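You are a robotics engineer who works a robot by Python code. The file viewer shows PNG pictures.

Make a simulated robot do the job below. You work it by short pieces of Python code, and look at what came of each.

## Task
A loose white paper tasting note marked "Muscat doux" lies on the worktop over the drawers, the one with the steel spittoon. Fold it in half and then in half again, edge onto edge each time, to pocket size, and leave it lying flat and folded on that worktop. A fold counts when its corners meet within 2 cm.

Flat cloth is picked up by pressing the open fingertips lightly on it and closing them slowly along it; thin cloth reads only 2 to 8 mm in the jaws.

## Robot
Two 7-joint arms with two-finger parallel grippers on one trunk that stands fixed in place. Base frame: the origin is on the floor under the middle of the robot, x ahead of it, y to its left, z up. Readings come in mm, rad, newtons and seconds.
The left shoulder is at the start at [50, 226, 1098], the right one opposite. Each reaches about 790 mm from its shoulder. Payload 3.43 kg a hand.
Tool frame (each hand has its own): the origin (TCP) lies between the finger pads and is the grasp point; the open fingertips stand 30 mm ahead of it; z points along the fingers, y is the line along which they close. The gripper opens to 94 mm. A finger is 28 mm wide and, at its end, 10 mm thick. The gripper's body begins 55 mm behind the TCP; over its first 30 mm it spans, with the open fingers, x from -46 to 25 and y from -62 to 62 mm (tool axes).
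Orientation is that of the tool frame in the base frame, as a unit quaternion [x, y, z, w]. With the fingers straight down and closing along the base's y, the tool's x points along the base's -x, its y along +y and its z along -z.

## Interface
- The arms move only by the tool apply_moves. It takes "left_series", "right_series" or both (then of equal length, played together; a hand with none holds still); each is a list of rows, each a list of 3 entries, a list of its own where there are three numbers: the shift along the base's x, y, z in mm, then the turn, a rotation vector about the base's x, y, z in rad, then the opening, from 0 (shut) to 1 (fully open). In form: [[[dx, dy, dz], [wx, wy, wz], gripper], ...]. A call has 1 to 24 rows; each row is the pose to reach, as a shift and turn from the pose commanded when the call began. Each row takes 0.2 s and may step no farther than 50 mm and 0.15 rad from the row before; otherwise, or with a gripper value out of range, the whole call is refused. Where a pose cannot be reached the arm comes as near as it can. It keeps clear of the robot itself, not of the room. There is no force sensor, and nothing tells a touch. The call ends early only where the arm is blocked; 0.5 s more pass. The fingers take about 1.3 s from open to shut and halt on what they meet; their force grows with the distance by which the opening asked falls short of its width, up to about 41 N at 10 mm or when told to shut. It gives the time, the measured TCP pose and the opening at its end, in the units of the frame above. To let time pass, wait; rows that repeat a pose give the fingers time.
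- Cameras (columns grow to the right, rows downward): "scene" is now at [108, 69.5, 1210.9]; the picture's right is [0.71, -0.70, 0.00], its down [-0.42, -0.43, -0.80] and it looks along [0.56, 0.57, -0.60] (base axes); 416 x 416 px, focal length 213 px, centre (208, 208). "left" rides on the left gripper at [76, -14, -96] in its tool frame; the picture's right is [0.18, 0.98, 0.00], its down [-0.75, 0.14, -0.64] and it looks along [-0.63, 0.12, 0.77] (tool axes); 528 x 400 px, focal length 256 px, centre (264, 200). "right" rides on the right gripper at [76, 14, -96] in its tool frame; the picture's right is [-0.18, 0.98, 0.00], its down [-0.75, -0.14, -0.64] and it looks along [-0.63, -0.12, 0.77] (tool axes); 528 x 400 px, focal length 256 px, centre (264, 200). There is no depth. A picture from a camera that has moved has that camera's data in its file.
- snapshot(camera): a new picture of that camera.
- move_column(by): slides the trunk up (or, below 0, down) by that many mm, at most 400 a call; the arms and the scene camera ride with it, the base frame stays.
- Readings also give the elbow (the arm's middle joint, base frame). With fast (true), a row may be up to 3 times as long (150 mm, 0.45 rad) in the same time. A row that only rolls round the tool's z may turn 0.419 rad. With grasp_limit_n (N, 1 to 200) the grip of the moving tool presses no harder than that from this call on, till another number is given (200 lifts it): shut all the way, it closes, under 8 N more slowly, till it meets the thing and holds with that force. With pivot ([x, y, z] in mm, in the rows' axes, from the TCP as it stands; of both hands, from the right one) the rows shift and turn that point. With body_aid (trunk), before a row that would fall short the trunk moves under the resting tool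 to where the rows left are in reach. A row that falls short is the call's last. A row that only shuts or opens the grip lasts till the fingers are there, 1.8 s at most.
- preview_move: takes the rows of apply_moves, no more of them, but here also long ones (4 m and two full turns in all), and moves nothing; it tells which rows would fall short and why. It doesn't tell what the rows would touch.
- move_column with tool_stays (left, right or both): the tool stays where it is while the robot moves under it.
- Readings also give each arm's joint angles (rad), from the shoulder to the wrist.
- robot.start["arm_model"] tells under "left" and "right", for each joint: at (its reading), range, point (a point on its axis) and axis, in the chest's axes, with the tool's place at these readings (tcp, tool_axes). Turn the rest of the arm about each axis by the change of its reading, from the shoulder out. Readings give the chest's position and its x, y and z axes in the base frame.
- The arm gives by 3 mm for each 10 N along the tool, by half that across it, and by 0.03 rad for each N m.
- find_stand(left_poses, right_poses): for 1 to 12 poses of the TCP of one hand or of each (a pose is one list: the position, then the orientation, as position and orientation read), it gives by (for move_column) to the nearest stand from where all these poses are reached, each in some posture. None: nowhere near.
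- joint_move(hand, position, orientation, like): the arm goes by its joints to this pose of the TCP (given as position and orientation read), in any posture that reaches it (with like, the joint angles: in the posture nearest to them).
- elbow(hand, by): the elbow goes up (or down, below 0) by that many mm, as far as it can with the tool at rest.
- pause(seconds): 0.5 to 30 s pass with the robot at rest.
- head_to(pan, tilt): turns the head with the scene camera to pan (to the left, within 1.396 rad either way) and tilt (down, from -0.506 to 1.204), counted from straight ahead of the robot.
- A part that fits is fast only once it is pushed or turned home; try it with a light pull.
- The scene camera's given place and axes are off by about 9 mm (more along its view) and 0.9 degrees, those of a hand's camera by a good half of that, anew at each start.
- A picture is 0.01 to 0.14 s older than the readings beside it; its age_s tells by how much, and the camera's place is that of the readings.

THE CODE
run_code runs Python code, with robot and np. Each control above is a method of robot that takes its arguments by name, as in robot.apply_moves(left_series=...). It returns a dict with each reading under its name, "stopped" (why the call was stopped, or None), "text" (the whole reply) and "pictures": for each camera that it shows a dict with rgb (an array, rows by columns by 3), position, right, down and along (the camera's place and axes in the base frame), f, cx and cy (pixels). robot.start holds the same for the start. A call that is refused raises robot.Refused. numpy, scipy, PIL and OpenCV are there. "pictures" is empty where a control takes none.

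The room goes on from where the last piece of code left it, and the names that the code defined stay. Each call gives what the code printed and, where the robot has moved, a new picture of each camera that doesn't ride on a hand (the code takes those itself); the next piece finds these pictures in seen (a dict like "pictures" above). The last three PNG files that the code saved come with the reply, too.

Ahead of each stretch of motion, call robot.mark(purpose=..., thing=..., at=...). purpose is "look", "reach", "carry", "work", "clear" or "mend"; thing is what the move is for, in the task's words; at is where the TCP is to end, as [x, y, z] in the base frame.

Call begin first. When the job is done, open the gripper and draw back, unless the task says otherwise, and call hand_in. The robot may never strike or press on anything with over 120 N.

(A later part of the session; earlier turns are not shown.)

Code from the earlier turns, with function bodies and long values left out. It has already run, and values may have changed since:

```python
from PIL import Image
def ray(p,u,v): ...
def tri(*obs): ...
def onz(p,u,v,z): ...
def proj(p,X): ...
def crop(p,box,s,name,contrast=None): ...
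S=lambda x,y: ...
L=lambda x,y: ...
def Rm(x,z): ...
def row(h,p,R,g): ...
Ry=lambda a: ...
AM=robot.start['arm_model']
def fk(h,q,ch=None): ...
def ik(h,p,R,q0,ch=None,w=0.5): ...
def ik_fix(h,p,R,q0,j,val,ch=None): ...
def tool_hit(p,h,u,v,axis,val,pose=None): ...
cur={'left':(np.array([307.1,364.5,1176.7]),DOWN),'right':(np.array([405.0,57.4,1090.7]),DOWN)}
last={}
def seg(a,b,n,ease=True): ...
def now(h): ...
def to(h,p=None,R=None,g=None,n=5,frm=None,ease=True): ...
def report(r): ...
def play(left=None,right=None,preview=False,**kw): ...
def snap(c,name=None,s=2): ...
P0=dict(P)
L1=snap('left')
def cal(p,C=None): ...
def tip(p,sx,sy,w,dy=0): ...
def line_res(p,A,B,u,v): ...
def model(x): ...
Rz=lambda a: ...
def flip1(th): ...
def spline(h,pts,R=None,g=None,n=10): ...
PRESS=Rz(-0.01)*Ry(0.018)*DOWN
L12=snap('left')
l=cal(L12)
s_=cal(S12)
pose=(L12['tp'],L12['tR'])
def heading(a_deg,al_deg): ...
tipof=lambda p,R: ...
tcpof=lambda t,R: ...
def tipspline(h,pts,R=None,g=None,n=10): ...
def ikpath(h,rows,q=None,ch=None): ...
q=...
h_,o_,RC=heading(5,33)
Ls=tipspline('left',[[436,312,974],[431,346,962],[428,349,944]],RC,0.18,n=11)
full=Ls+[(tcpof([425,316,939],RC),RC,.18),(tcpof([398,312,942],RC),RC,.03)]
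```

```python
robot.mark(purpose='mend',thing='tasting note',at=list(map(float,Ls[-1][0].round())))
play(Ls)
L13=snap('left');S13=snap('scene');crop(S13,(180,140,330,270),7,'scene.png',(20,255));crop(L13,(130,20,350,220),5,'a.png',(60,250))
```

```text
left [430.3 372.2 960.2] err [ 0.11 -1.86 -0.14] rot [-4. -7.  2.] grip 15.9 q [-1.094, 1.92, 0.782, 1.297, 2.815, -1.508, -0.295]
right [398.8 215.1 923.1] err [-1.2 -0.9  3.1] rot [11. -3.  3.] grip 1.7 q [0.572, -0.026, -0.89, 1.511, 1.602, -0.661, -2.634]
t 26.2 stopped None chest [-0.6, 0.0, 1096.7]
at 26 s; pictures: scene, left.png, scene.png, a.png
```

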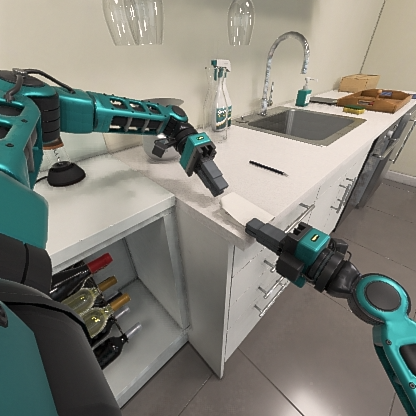

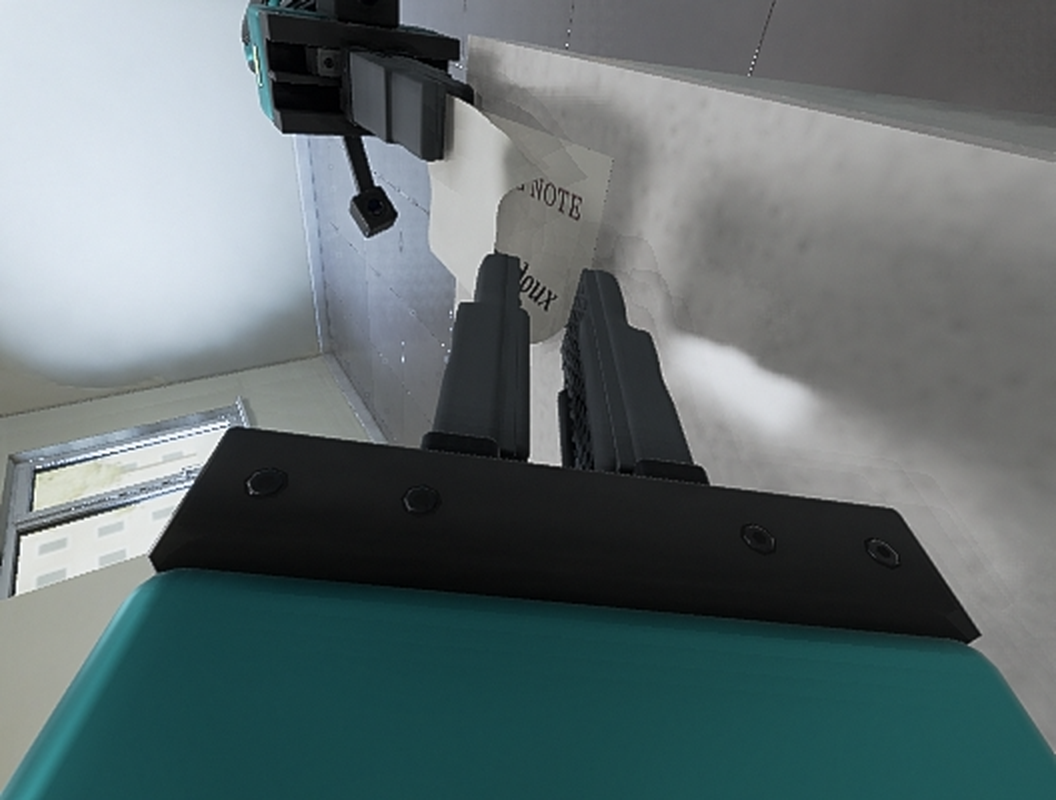

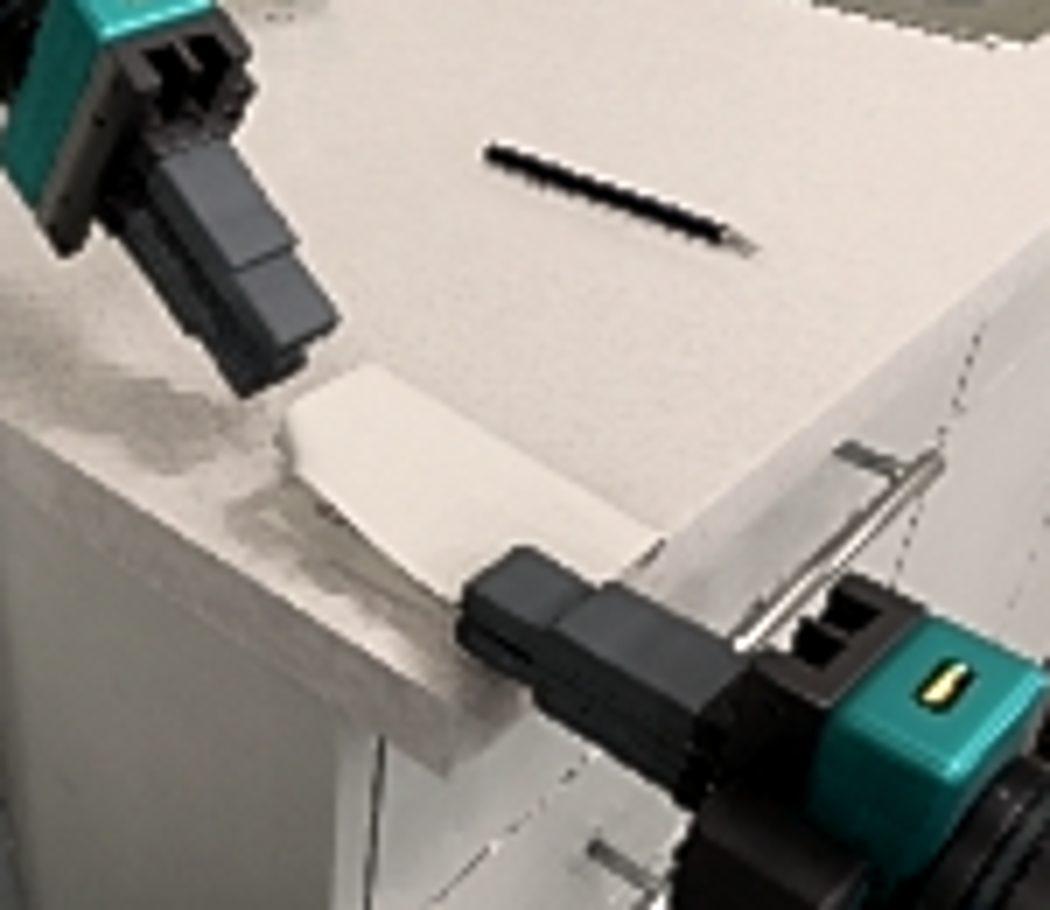

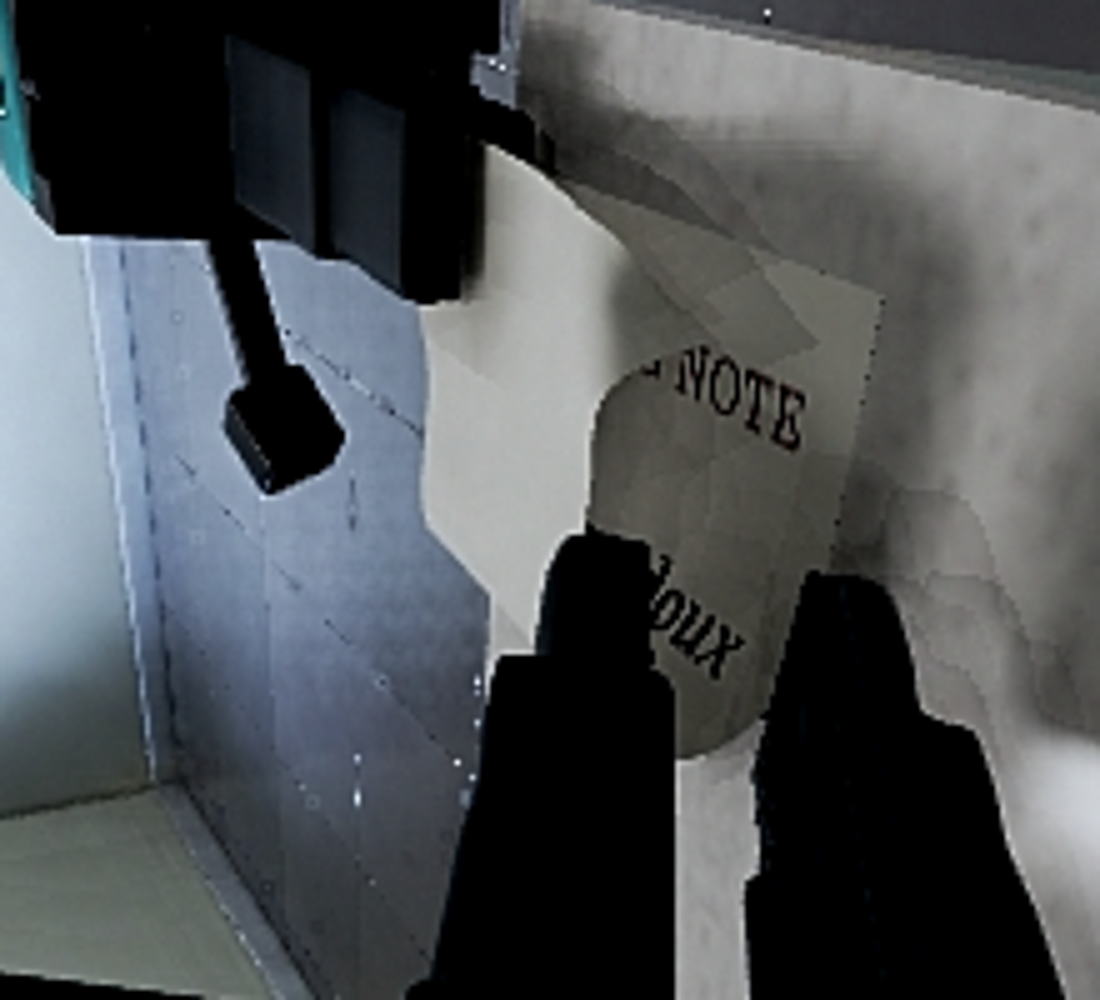

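```python
def avg(c,n=6):
    p=snap(c);p=dict(p);p['rgb']=np.mean([robot.snapshot(camera=c)['pictures'][c]['rgb'].astype(float) for i in range(n)],0);return p
L13=avg('left');l13=cal(L13)
crop(L13,(230,50,320,140),11,'a.png',(70,200))
for z in(918,922,926,930): 
    X=onz(l13,130+730/5,20+335/5,z);print(X,(proj(s_,X)-[210,190])*28,(proj(l,X)-[340,50])*14)
ony=lambda p,u,v,y:(lambda o,d:o+d*(y-o[1])/d[1])(*ray(p,u,v))
print([ony(l13,130+u/5,20+v/5,331.5) for u,v in[(640,372),(598,410),(590,470),(587,525)]])
print('B',onz(l13,130+884/5,20+298/5,910.5))
import os
for f in('left.png',): os.remove(f)
```

```text
[399.28 313.87 918.  ] [412.56 634.68] [174.08 407.3 ]
[397.93 318.95 922.  ] [354.56 574.24] [308.45 418.5 ]
[396.58 324.02 926.  ] [296.52 513.76] [448.11 430.15]
[395.23 329.09 930.  ] [238.42 453.23] [593.39 442.26]
[array([398.42, 331.5 , 944.14]), array([402.45, 331.5 , 949.36]), array([409.33, 331.5 , 949.69]), array([416.02, 331.5 , 949.38])]
B [390.02 333.7  910.5 ]
at 26 s; pictures: a.png
```

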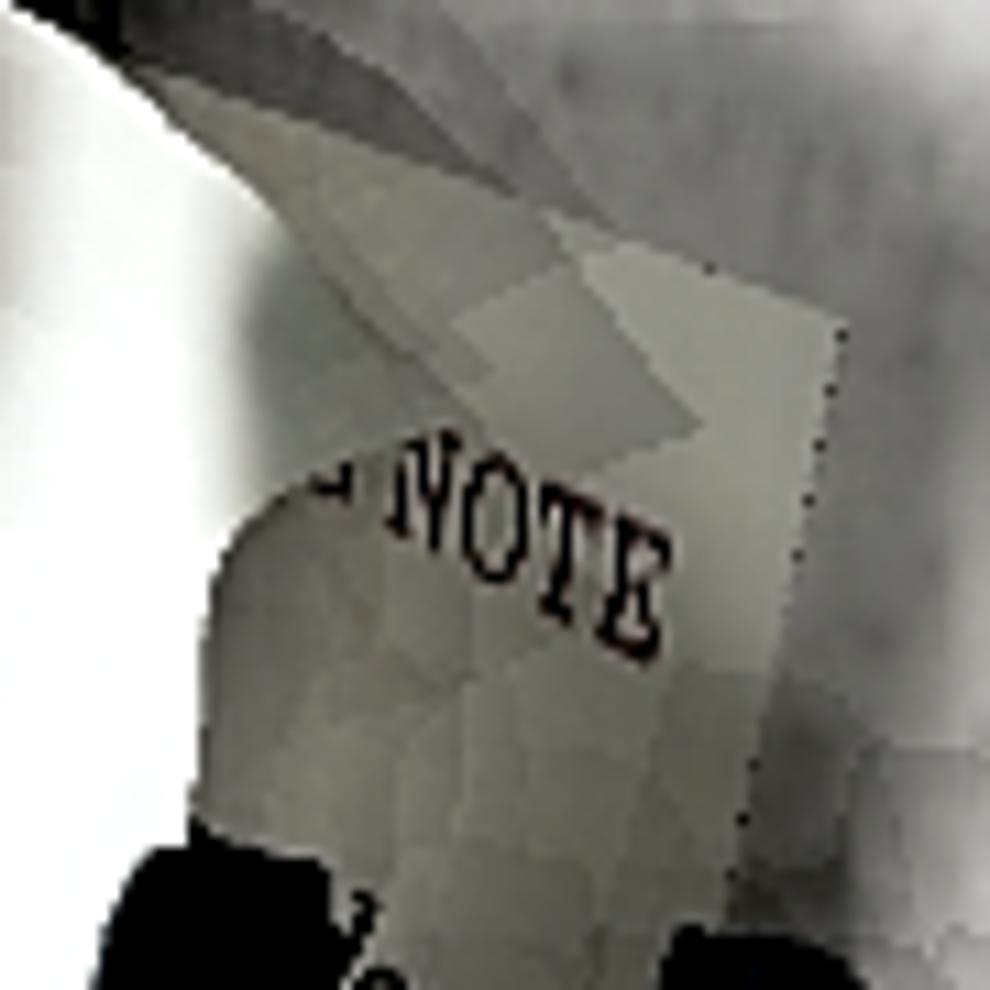

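```python
# inner edge of the upper layer: plane through the edge in L12, cut by rays of L13
o1,d1=ray(l,200+925/5,525/5);o2,d2=ray(l,200+840/5,720/5);nrm=np.cross(d1,d2)
for u,v in[(215,580),(203,650),(195,780)]:
    o,d=ray(l13,230+u/11,50+v/11);X=o+d*((o1-o)@nrm)/(d@nrm);print(X,(proj(s_,X)-[205,180])*12)
print(tri((l13,230+440/11,50+410/11),(s_,210+280/28,190+445/28)))
print(tri((l13,230+255/11,50+195/11),(s_,205+215/12,180+335/12),(l,200+810/5,345/5)))
print('tips now',tipof(L13['tp'],L13['tR']))
```

```text
[403.89 328.39 947.33] [199.36 218.25]
[407.61 328.33 947.64] [213.45 208.79]
[414.7  328.6  947.54] [238.44 193.32]
(array([396.26, 325.71, 931.94]), [0.1, 0.1])
(array([389.25, 311.02, 936.55]), [1.0, 1.0, 0.7])
tips now [428.29 347.07 943.93]
at 26 s; pictures: none, as the robot has not moved
```

```python
T=lambda t,g,R=None:(tcpof(t,R or RC),R or RC,g)
Ls=[T([426,340,943],.18),T([424,328,942],.18),T([423,318,942],.18),T([422,314,942],.13),T([420,313,942],.08),T([415,312.5,941.5],.08),T([410,312,941],.08),T([405,311.5,940.5],.08),T([400,311,940],.08)]
play(Ls)
L14=snap('left');S14=snap('scene');crop(S14,(180,140,330,270),7,'scene.png',(20,255));crop(L14,(180,40,360,220),6,'a.png',(20,230))
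```

```text
left [403.1 334.3 957.1] err [ 0.91 -1.76  0.76] rot [-5. -3.  2.] grip 7.5 q [-0.967, 1.833, 0.695, 1.543, 2.761, -1.37, -0.208]
right [398.8 215.1 923.1] err [-1.2 -0.9  3.1] rot [11. -3.  3.] grip 1.7 q [0.571, -0.026, -0.888, 1.51, 1.604, -0.661, -2.639]
t 28.3 stopped None chest [-0.7, -0.5, 1099.0]
at 28 s; pictures: scene, left.png, scene.png, a.png
```

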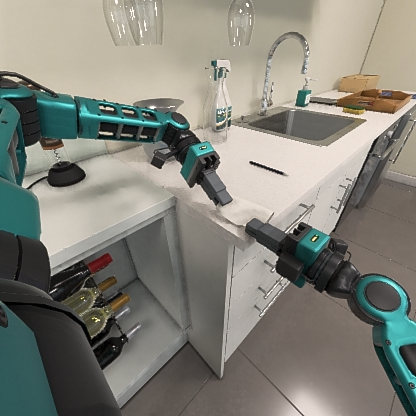

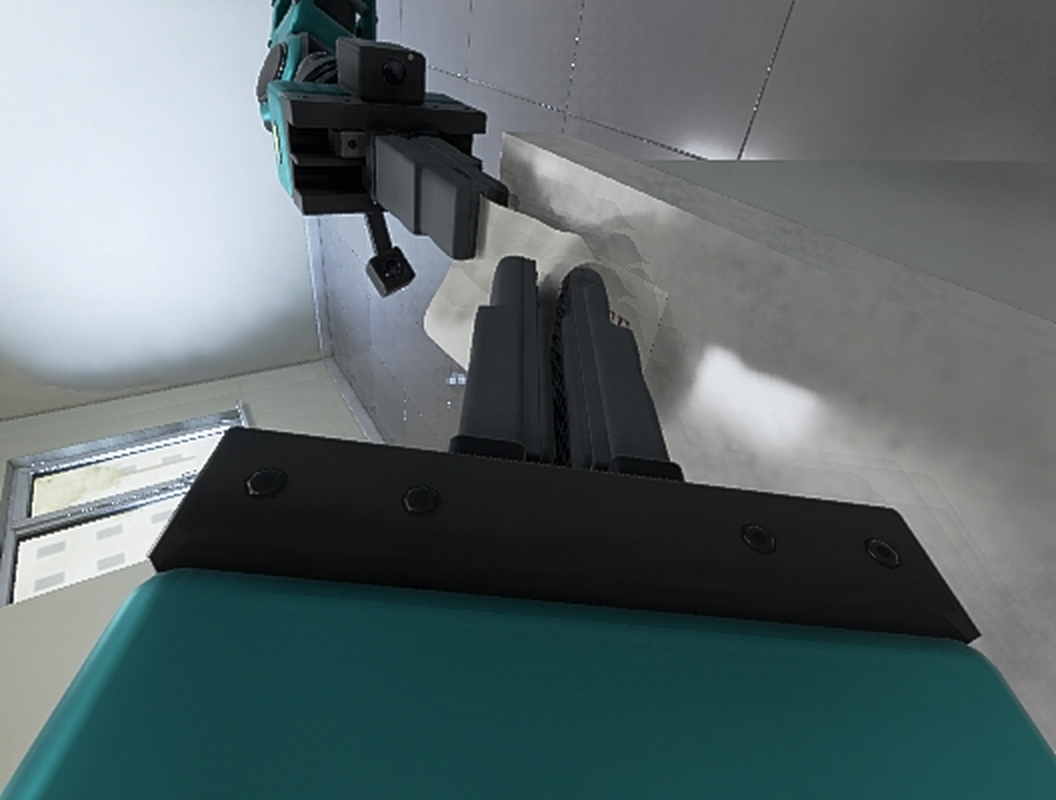

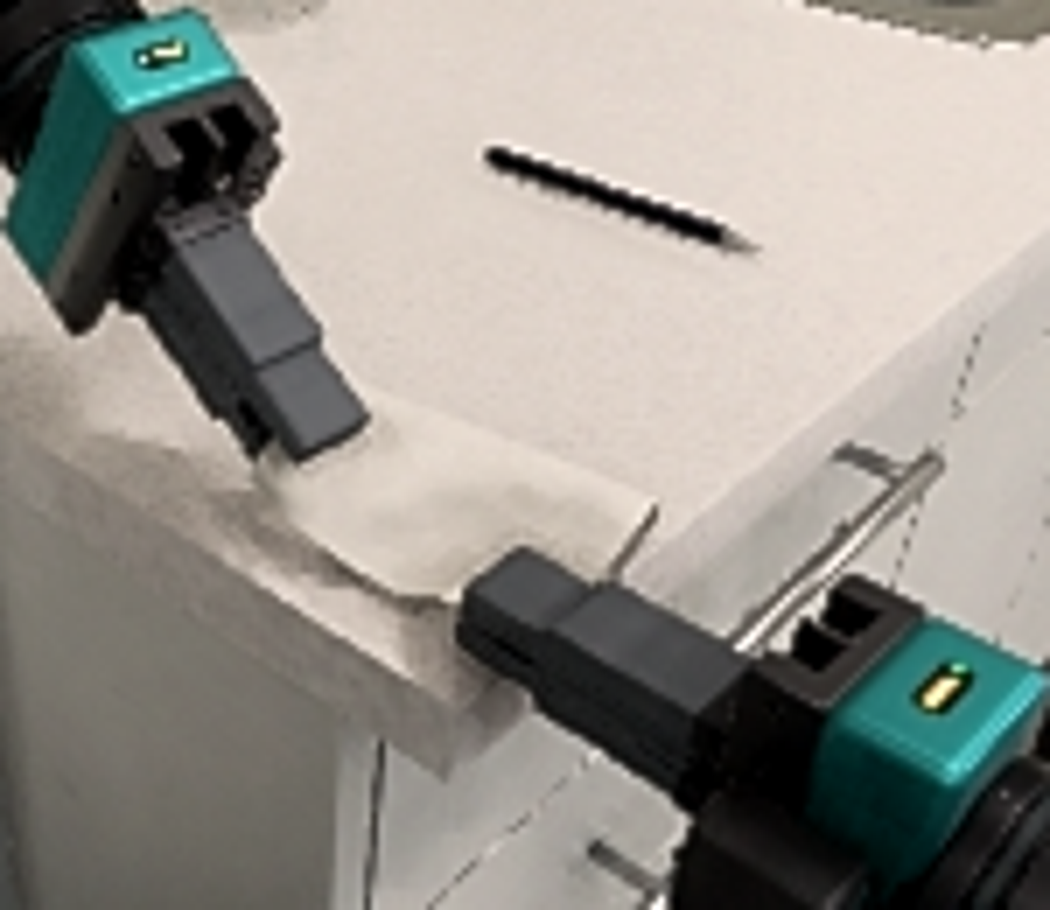

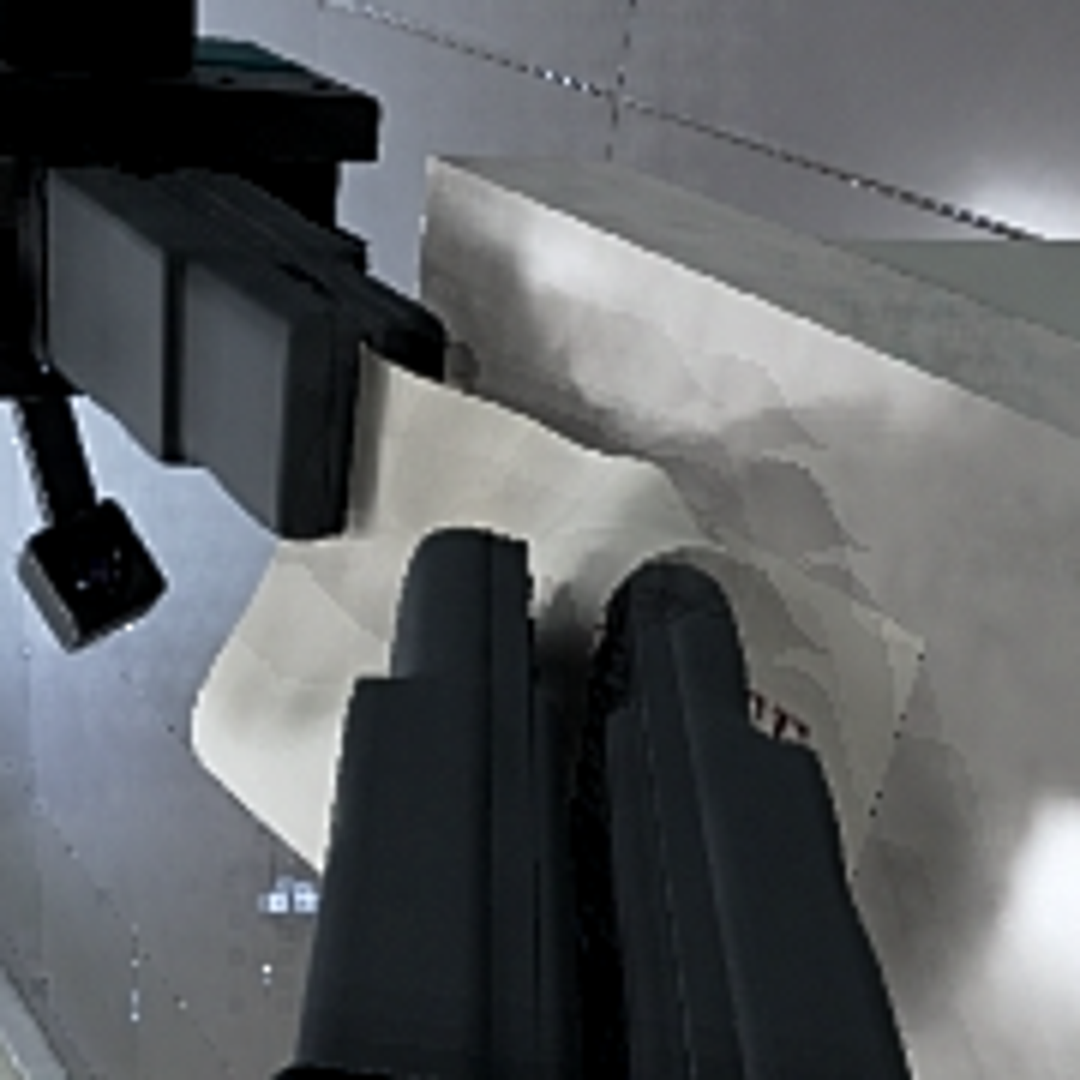

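```python
L14=avg('left');R14=avg('right');crop(L14,(240,95,345,200),10,'a.png',(20,190));crop(R14,(170,0,340,200),5,'b.png',(20,255))
S14=avg('scene');crop(S14,(205,180,285,245),12,'c.png',(60,250))
for f in('left.png','right.png','scene.png'): os.remove(f)
```

```text
at 28 s; pictures: a.png, b.png, c.png
```

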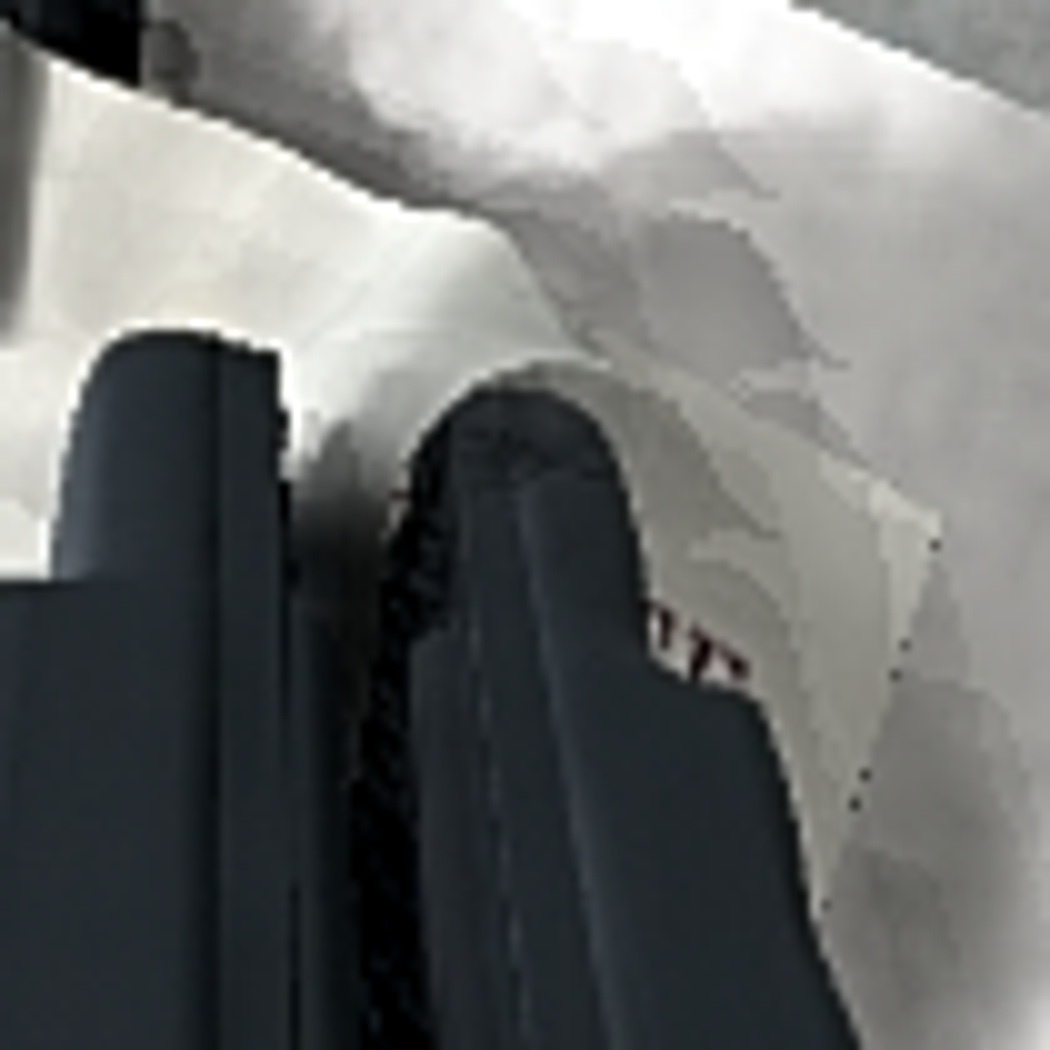

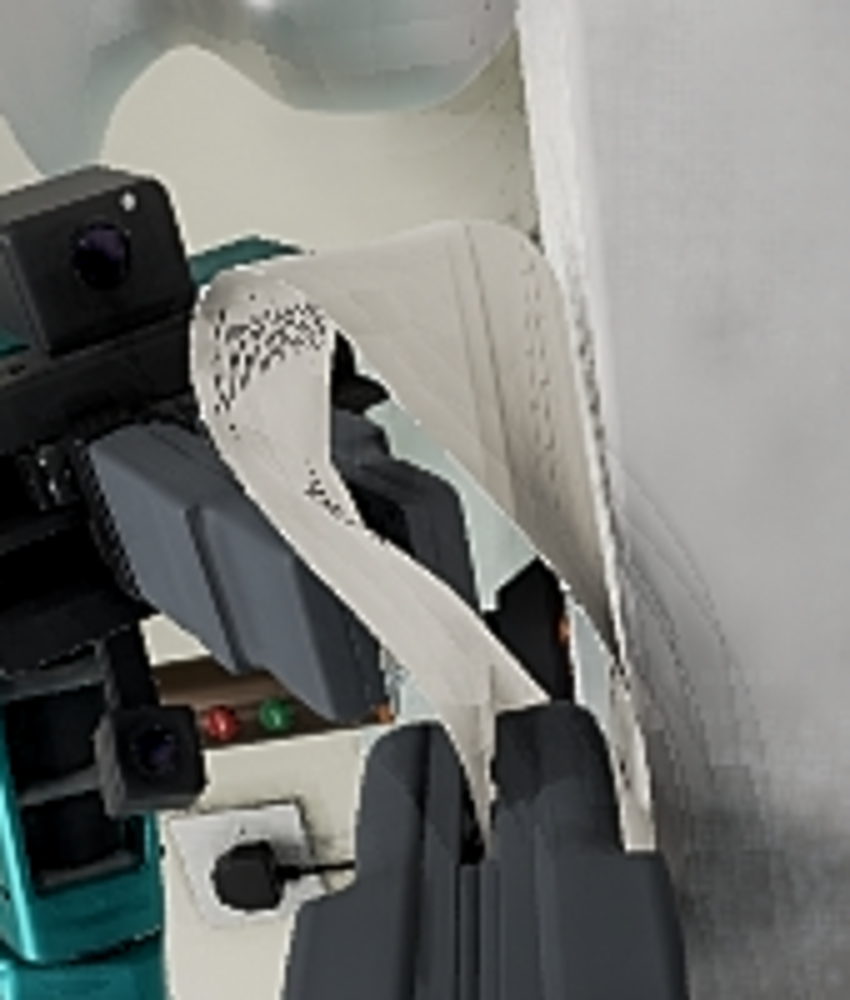

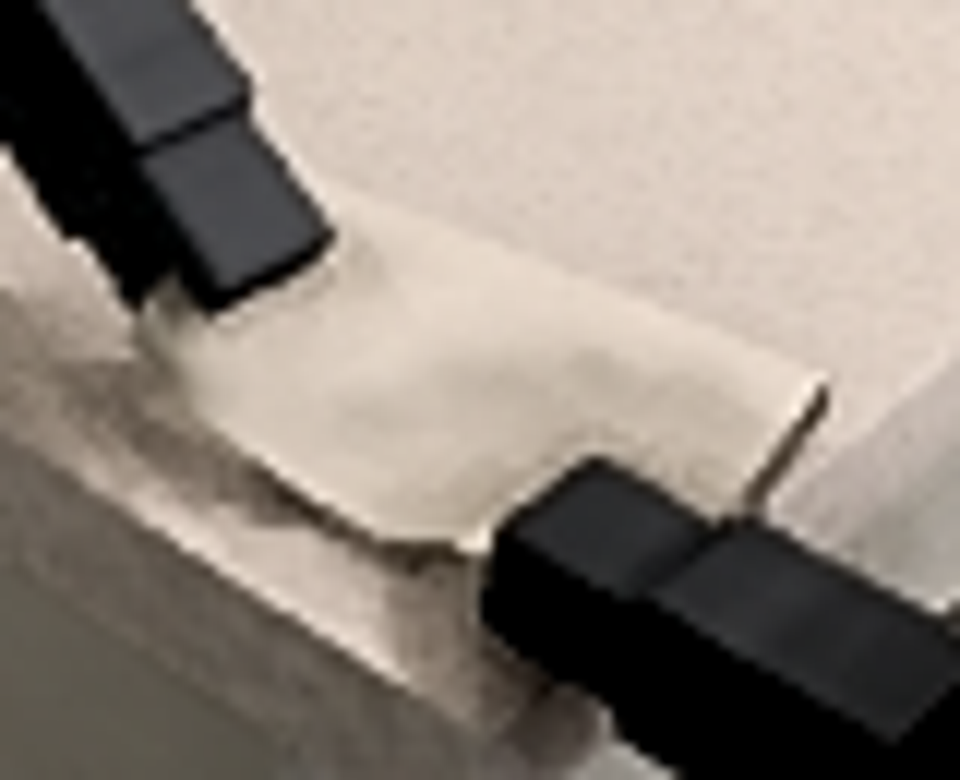

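```python
Ls=[T([406,314,941],.13),T([413,318,942],.18),T([419,325,943],.18),T([423,337,944],.18),T([427,350,947],.18)]
play(Ls)
L15=avg('left');R15=avg('right');crop(L15,(170,20,350,200),6,'a.png',(40,230));crop(R15,(170,0,340,200),5,'b.png',(20,255))
S15=avg('scene');crop(S15,(205,180,285,245),12,'c.png',(100,250))
for f in('left.png','right.png','scene.png'): os.remove(f)
```

```text
left [431.1 375.8 962.7] err [ 1.91  0.74 -0.64] rot [-5. -3.  2.] grip 17.0 q [-1.049, 1.937, 0.712, 1.29, 2.848, -1.511, -0.312]
right [398.9 215.1 923.1] err [-1.1 -0.9  3.1] rot [11. -2.  2.] grip 1.7 q [0.571, -0.026, -0.888, 1.51, 1.604, -0.661, -2.637]
t 29.7 stopped None chest [-0.6, -0.6, 1099.0]
at 30 s; pictures: scene, a.png, b.png, c.png
```

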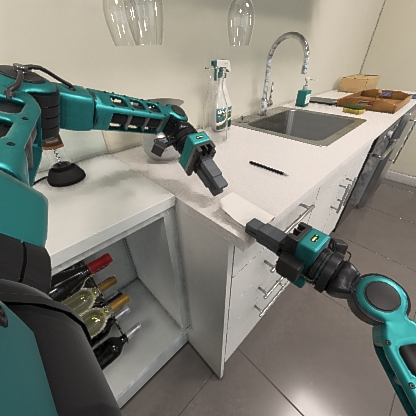

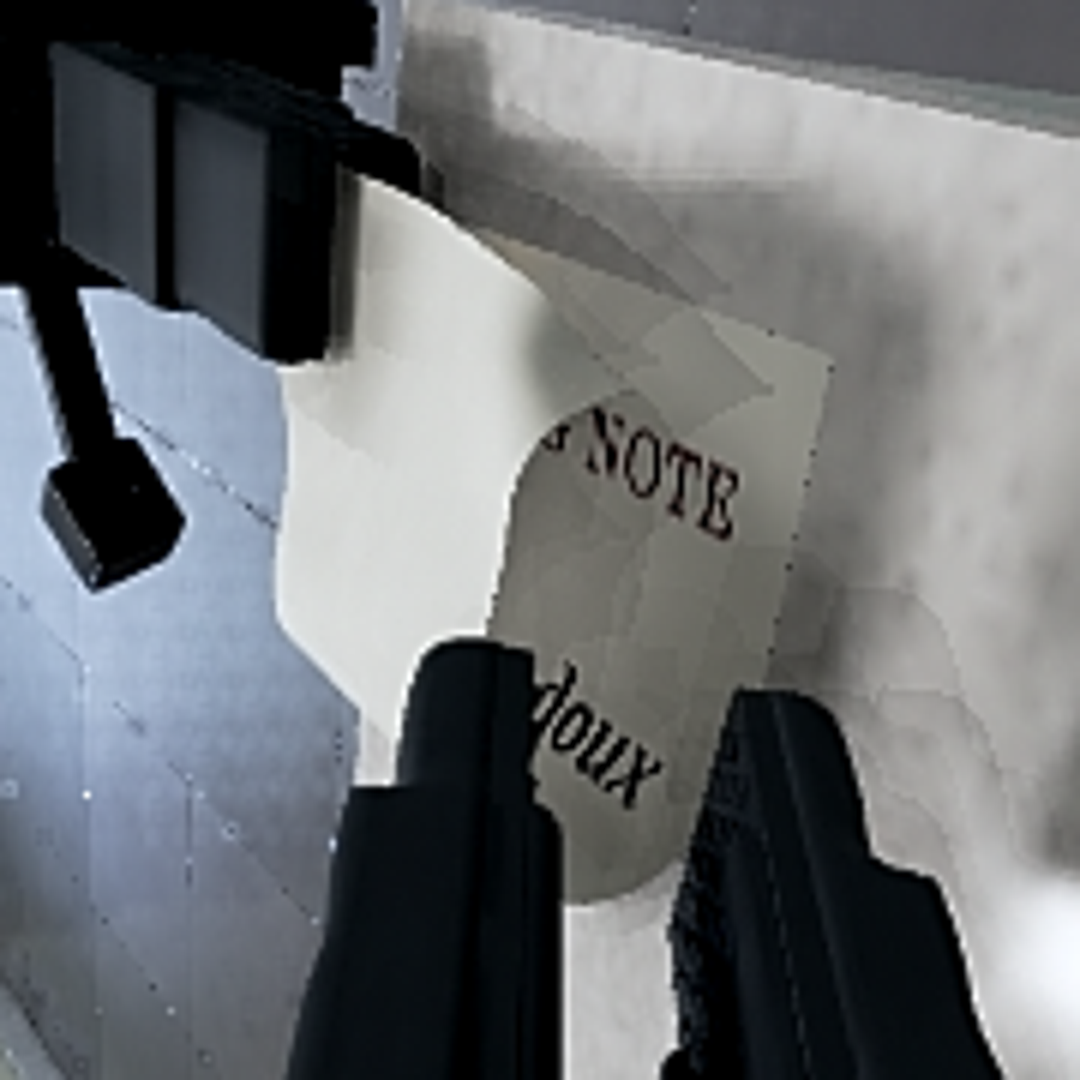

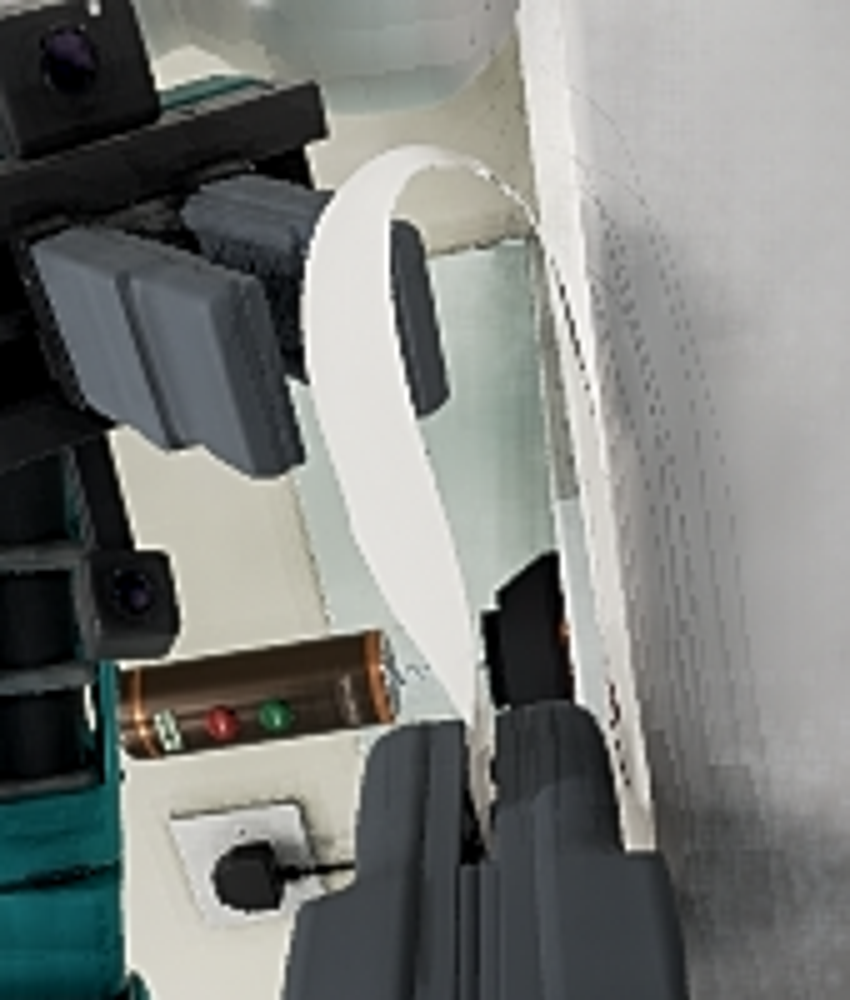

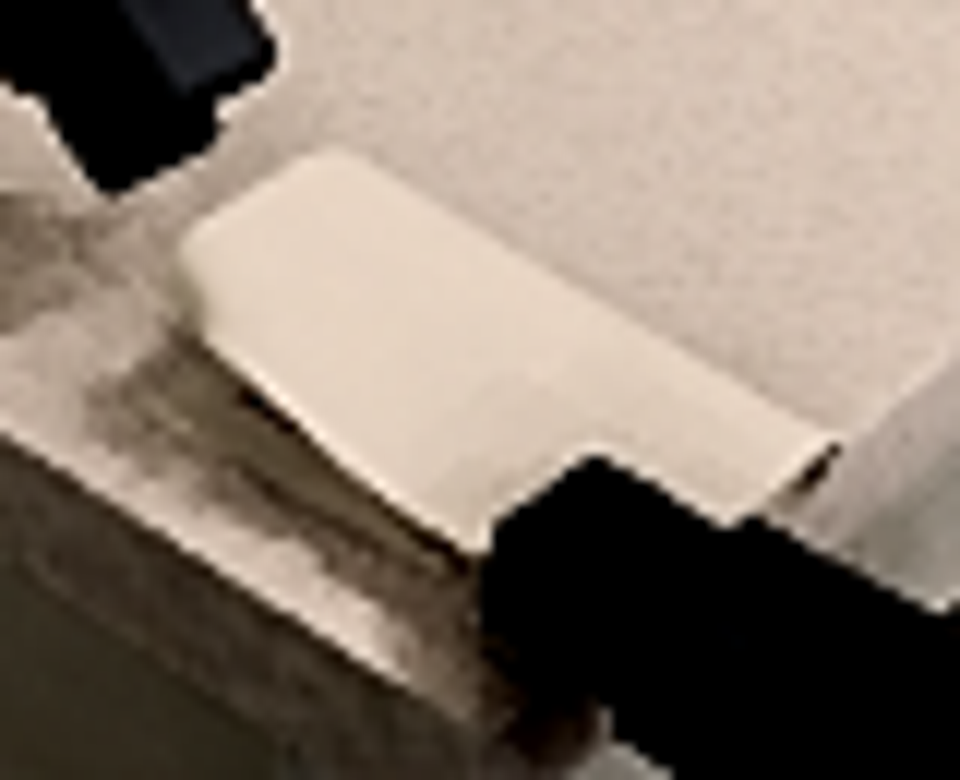

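```python
Ls=tipspline('left',[[431,345,972],[438,300,974],[443,260,958],[445,256,942]],PRESS,0.0,n=12)
Ls+=[T([450,256,930],0,PRESS),T([455,256,920],0,PRESS),T([459,256,913],0,PRESS),T([460,256,908.5],0,PRESS)]
robot.mark(purpose='work',thing='tasting note',at=[460,256,940])
play(Ls)
def look(lbox=(150,0,420,230),ls=4,rbox=(170,0,340,200),sbox=(200,175,290,250)):
    global Lp,Rp,Sp
    Lp=avg('left',4);Rp=avg('right',4);Sp=avg('scene',4)
    crop(Lp,lbox,ls,'a.png',(40,245));crop(Rp,rbox,4,'b.png',(20,255));crop(Sp,sbox,11,'c.png',(70,250))
    for f in('left.png','right.png','scene.png'): os.remove(f)
look()
```

```text
left [459.7 254.1 941.2] err [-0.84 -1.89  2.7 ] rot [-0. -2.  2.] grip 0.2 q [-0.867, 2.435, 0.679, 1.735, 2.075, -1.168, 0.67]
right [399.1 214.9 923.1] err [-0.9 -1.1  3.1] rot [ 8. -3.  0.] grip 1.7 q [0.572, -0.026, -0.89, 1.51, 1.602, -0.66, -2.635]
t 33.0 stopped None chest [-1.2, -0.8, 1099.0]
at 33 s; pictures: scene, a.png, b.png, c.png
```

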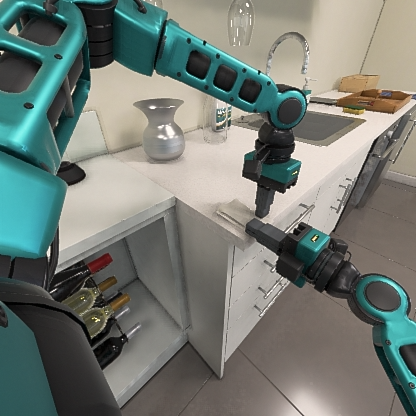

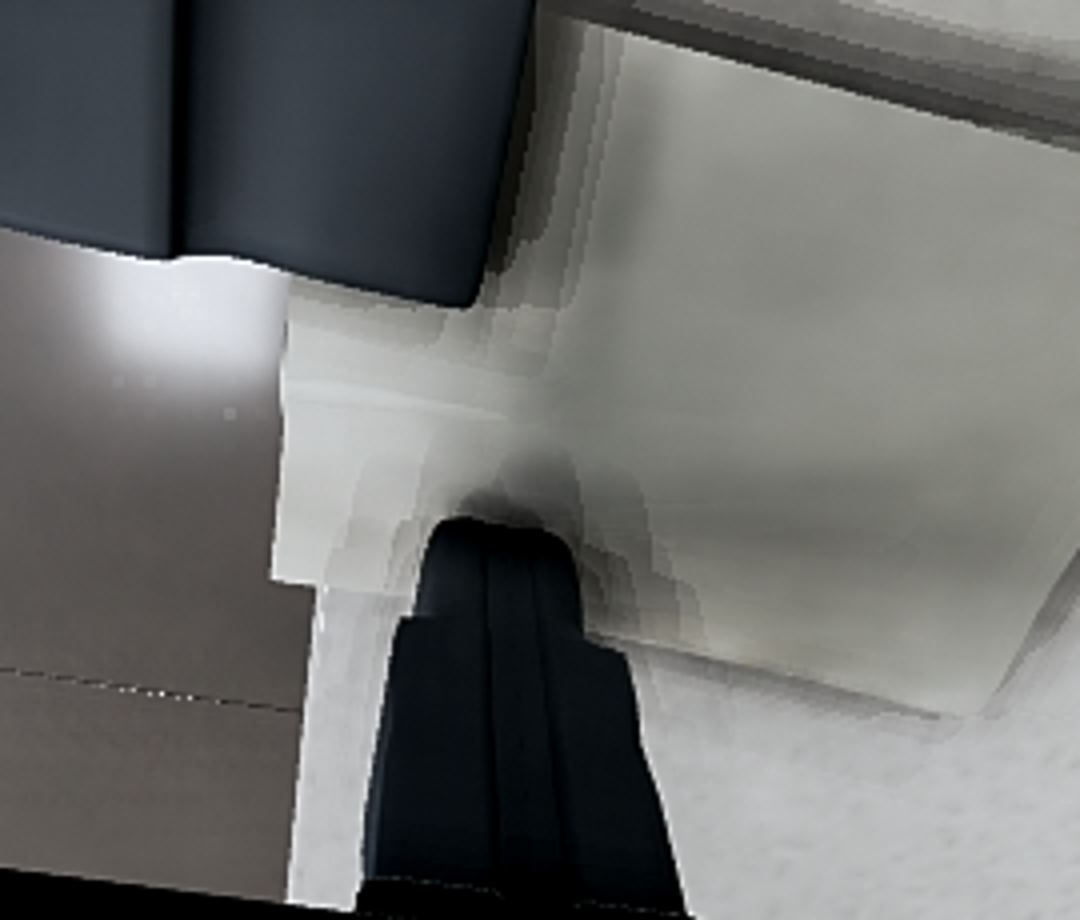

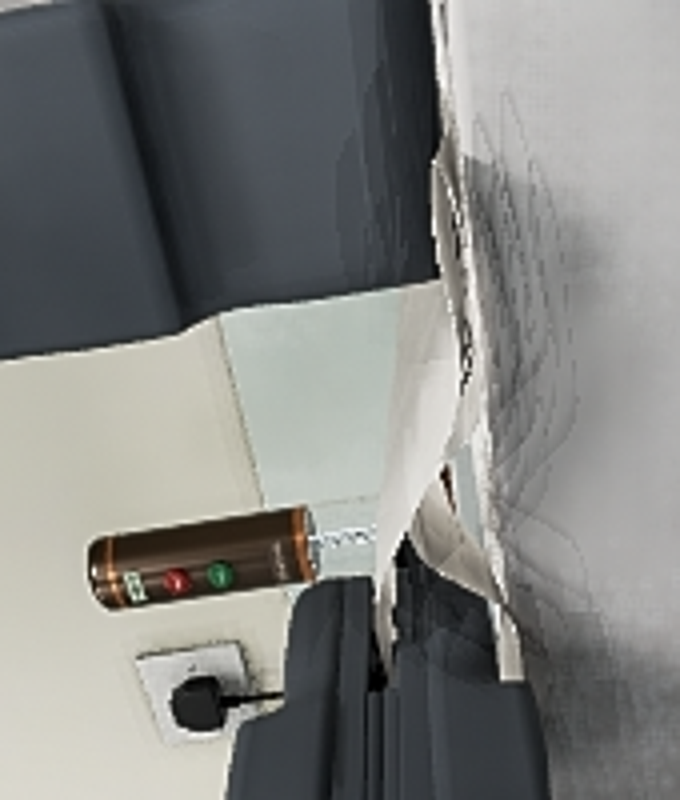

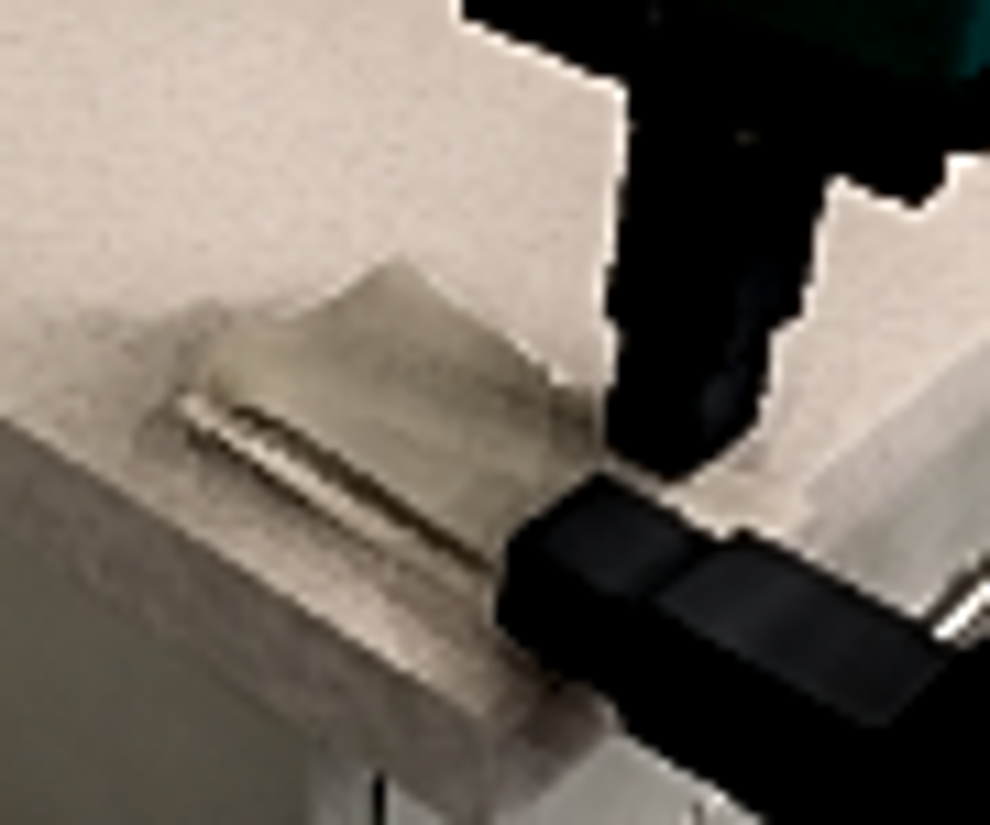

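```python
l=cal(Lp);s_=cal(Sp);r_=cal(Rp)
print('fold front',onz(l,150+272/4,578/4,912),tri((l,150+272/4,578/4),(r_,170+440/4,152/4)))
print('fold at finger',onz(l,150+410/4,598/4,911.5),onz(l,150+590/4,632/4,912))
print('fold far',tri((l,150+975/4,712/4),(s_,200+398/11,175+258/11)))
print('B low',onz(s_,200+178/11,175+402/11,911))
print('hump',[ony(r_,170+u/4,v/4,226) for u,v in[(415,525),(500,605),(470,400),(440,460)]])
Image.fromarray(Lp['rgb'].astype(np.uint8)).resize((1056,800),Image.LANCZOS).save('a.png')
crop(Rp,(245,20,315,180),7,'b.png',(20,255))
```

```text
fold front [457.31 224.41 912.  ] (array([459.56, 224.39, 910.75]), [1.4, 1.4])
fold at finger [457.45 244.29 911.5 ] [458.32 271.46 912.  ]
fold far (array([456.98, 328.93, 921.31]), [0.3, 0.3])
B low [396.2  337.01 911.  ]
hump [array([427.32, 226.  , 918.56]), array([416.3, 226. , 910.5]), array([439.36, 226.  , 911.23]), array([433.88, 226.  , 914.97])]
at 33 s; pictures: a.png, b.png
```

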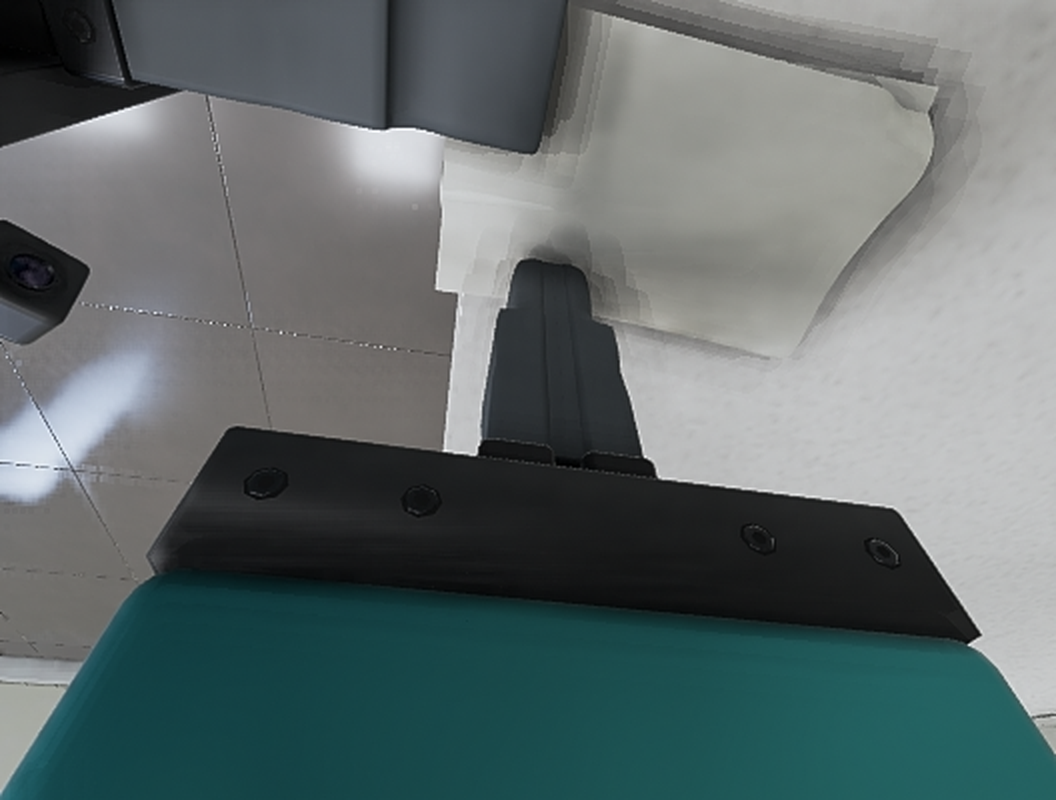

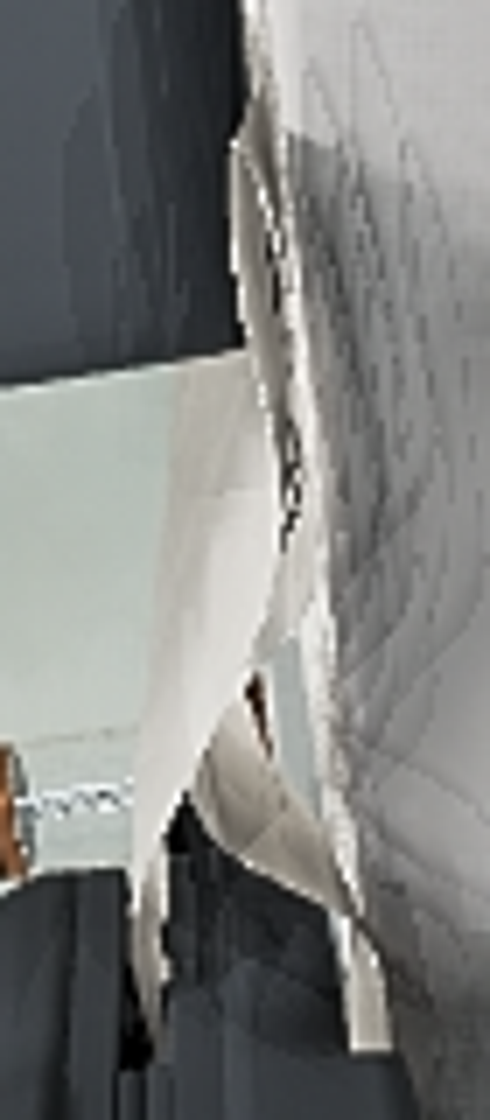

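```python
play(right=to('right',[402.5,216,926],n=2))
look(lbox=(200,0,500,200))
```

```text
left [461.6 254.8 941.1] err [ 1.06 -1.19  2.6 ] rot [-0. -4.  2.] grip 0.2 q [-0.866, 2.435, 0.681, 1.733, 2.075, -1.168, 0.67]
right [402.5 215.2 925.7] err [ 0.  -0.8 -0.3] rot [0. 0. 0.] grip 1.7 q [0.583, -0.024, -0.89, 1.51, 1.593, -0.665, -2.615]
t 33.7 stopped None chest [-0.8, -0.6, 1098.7]
at 34 s; pictures: scene, a.png, b.png, c.png
```

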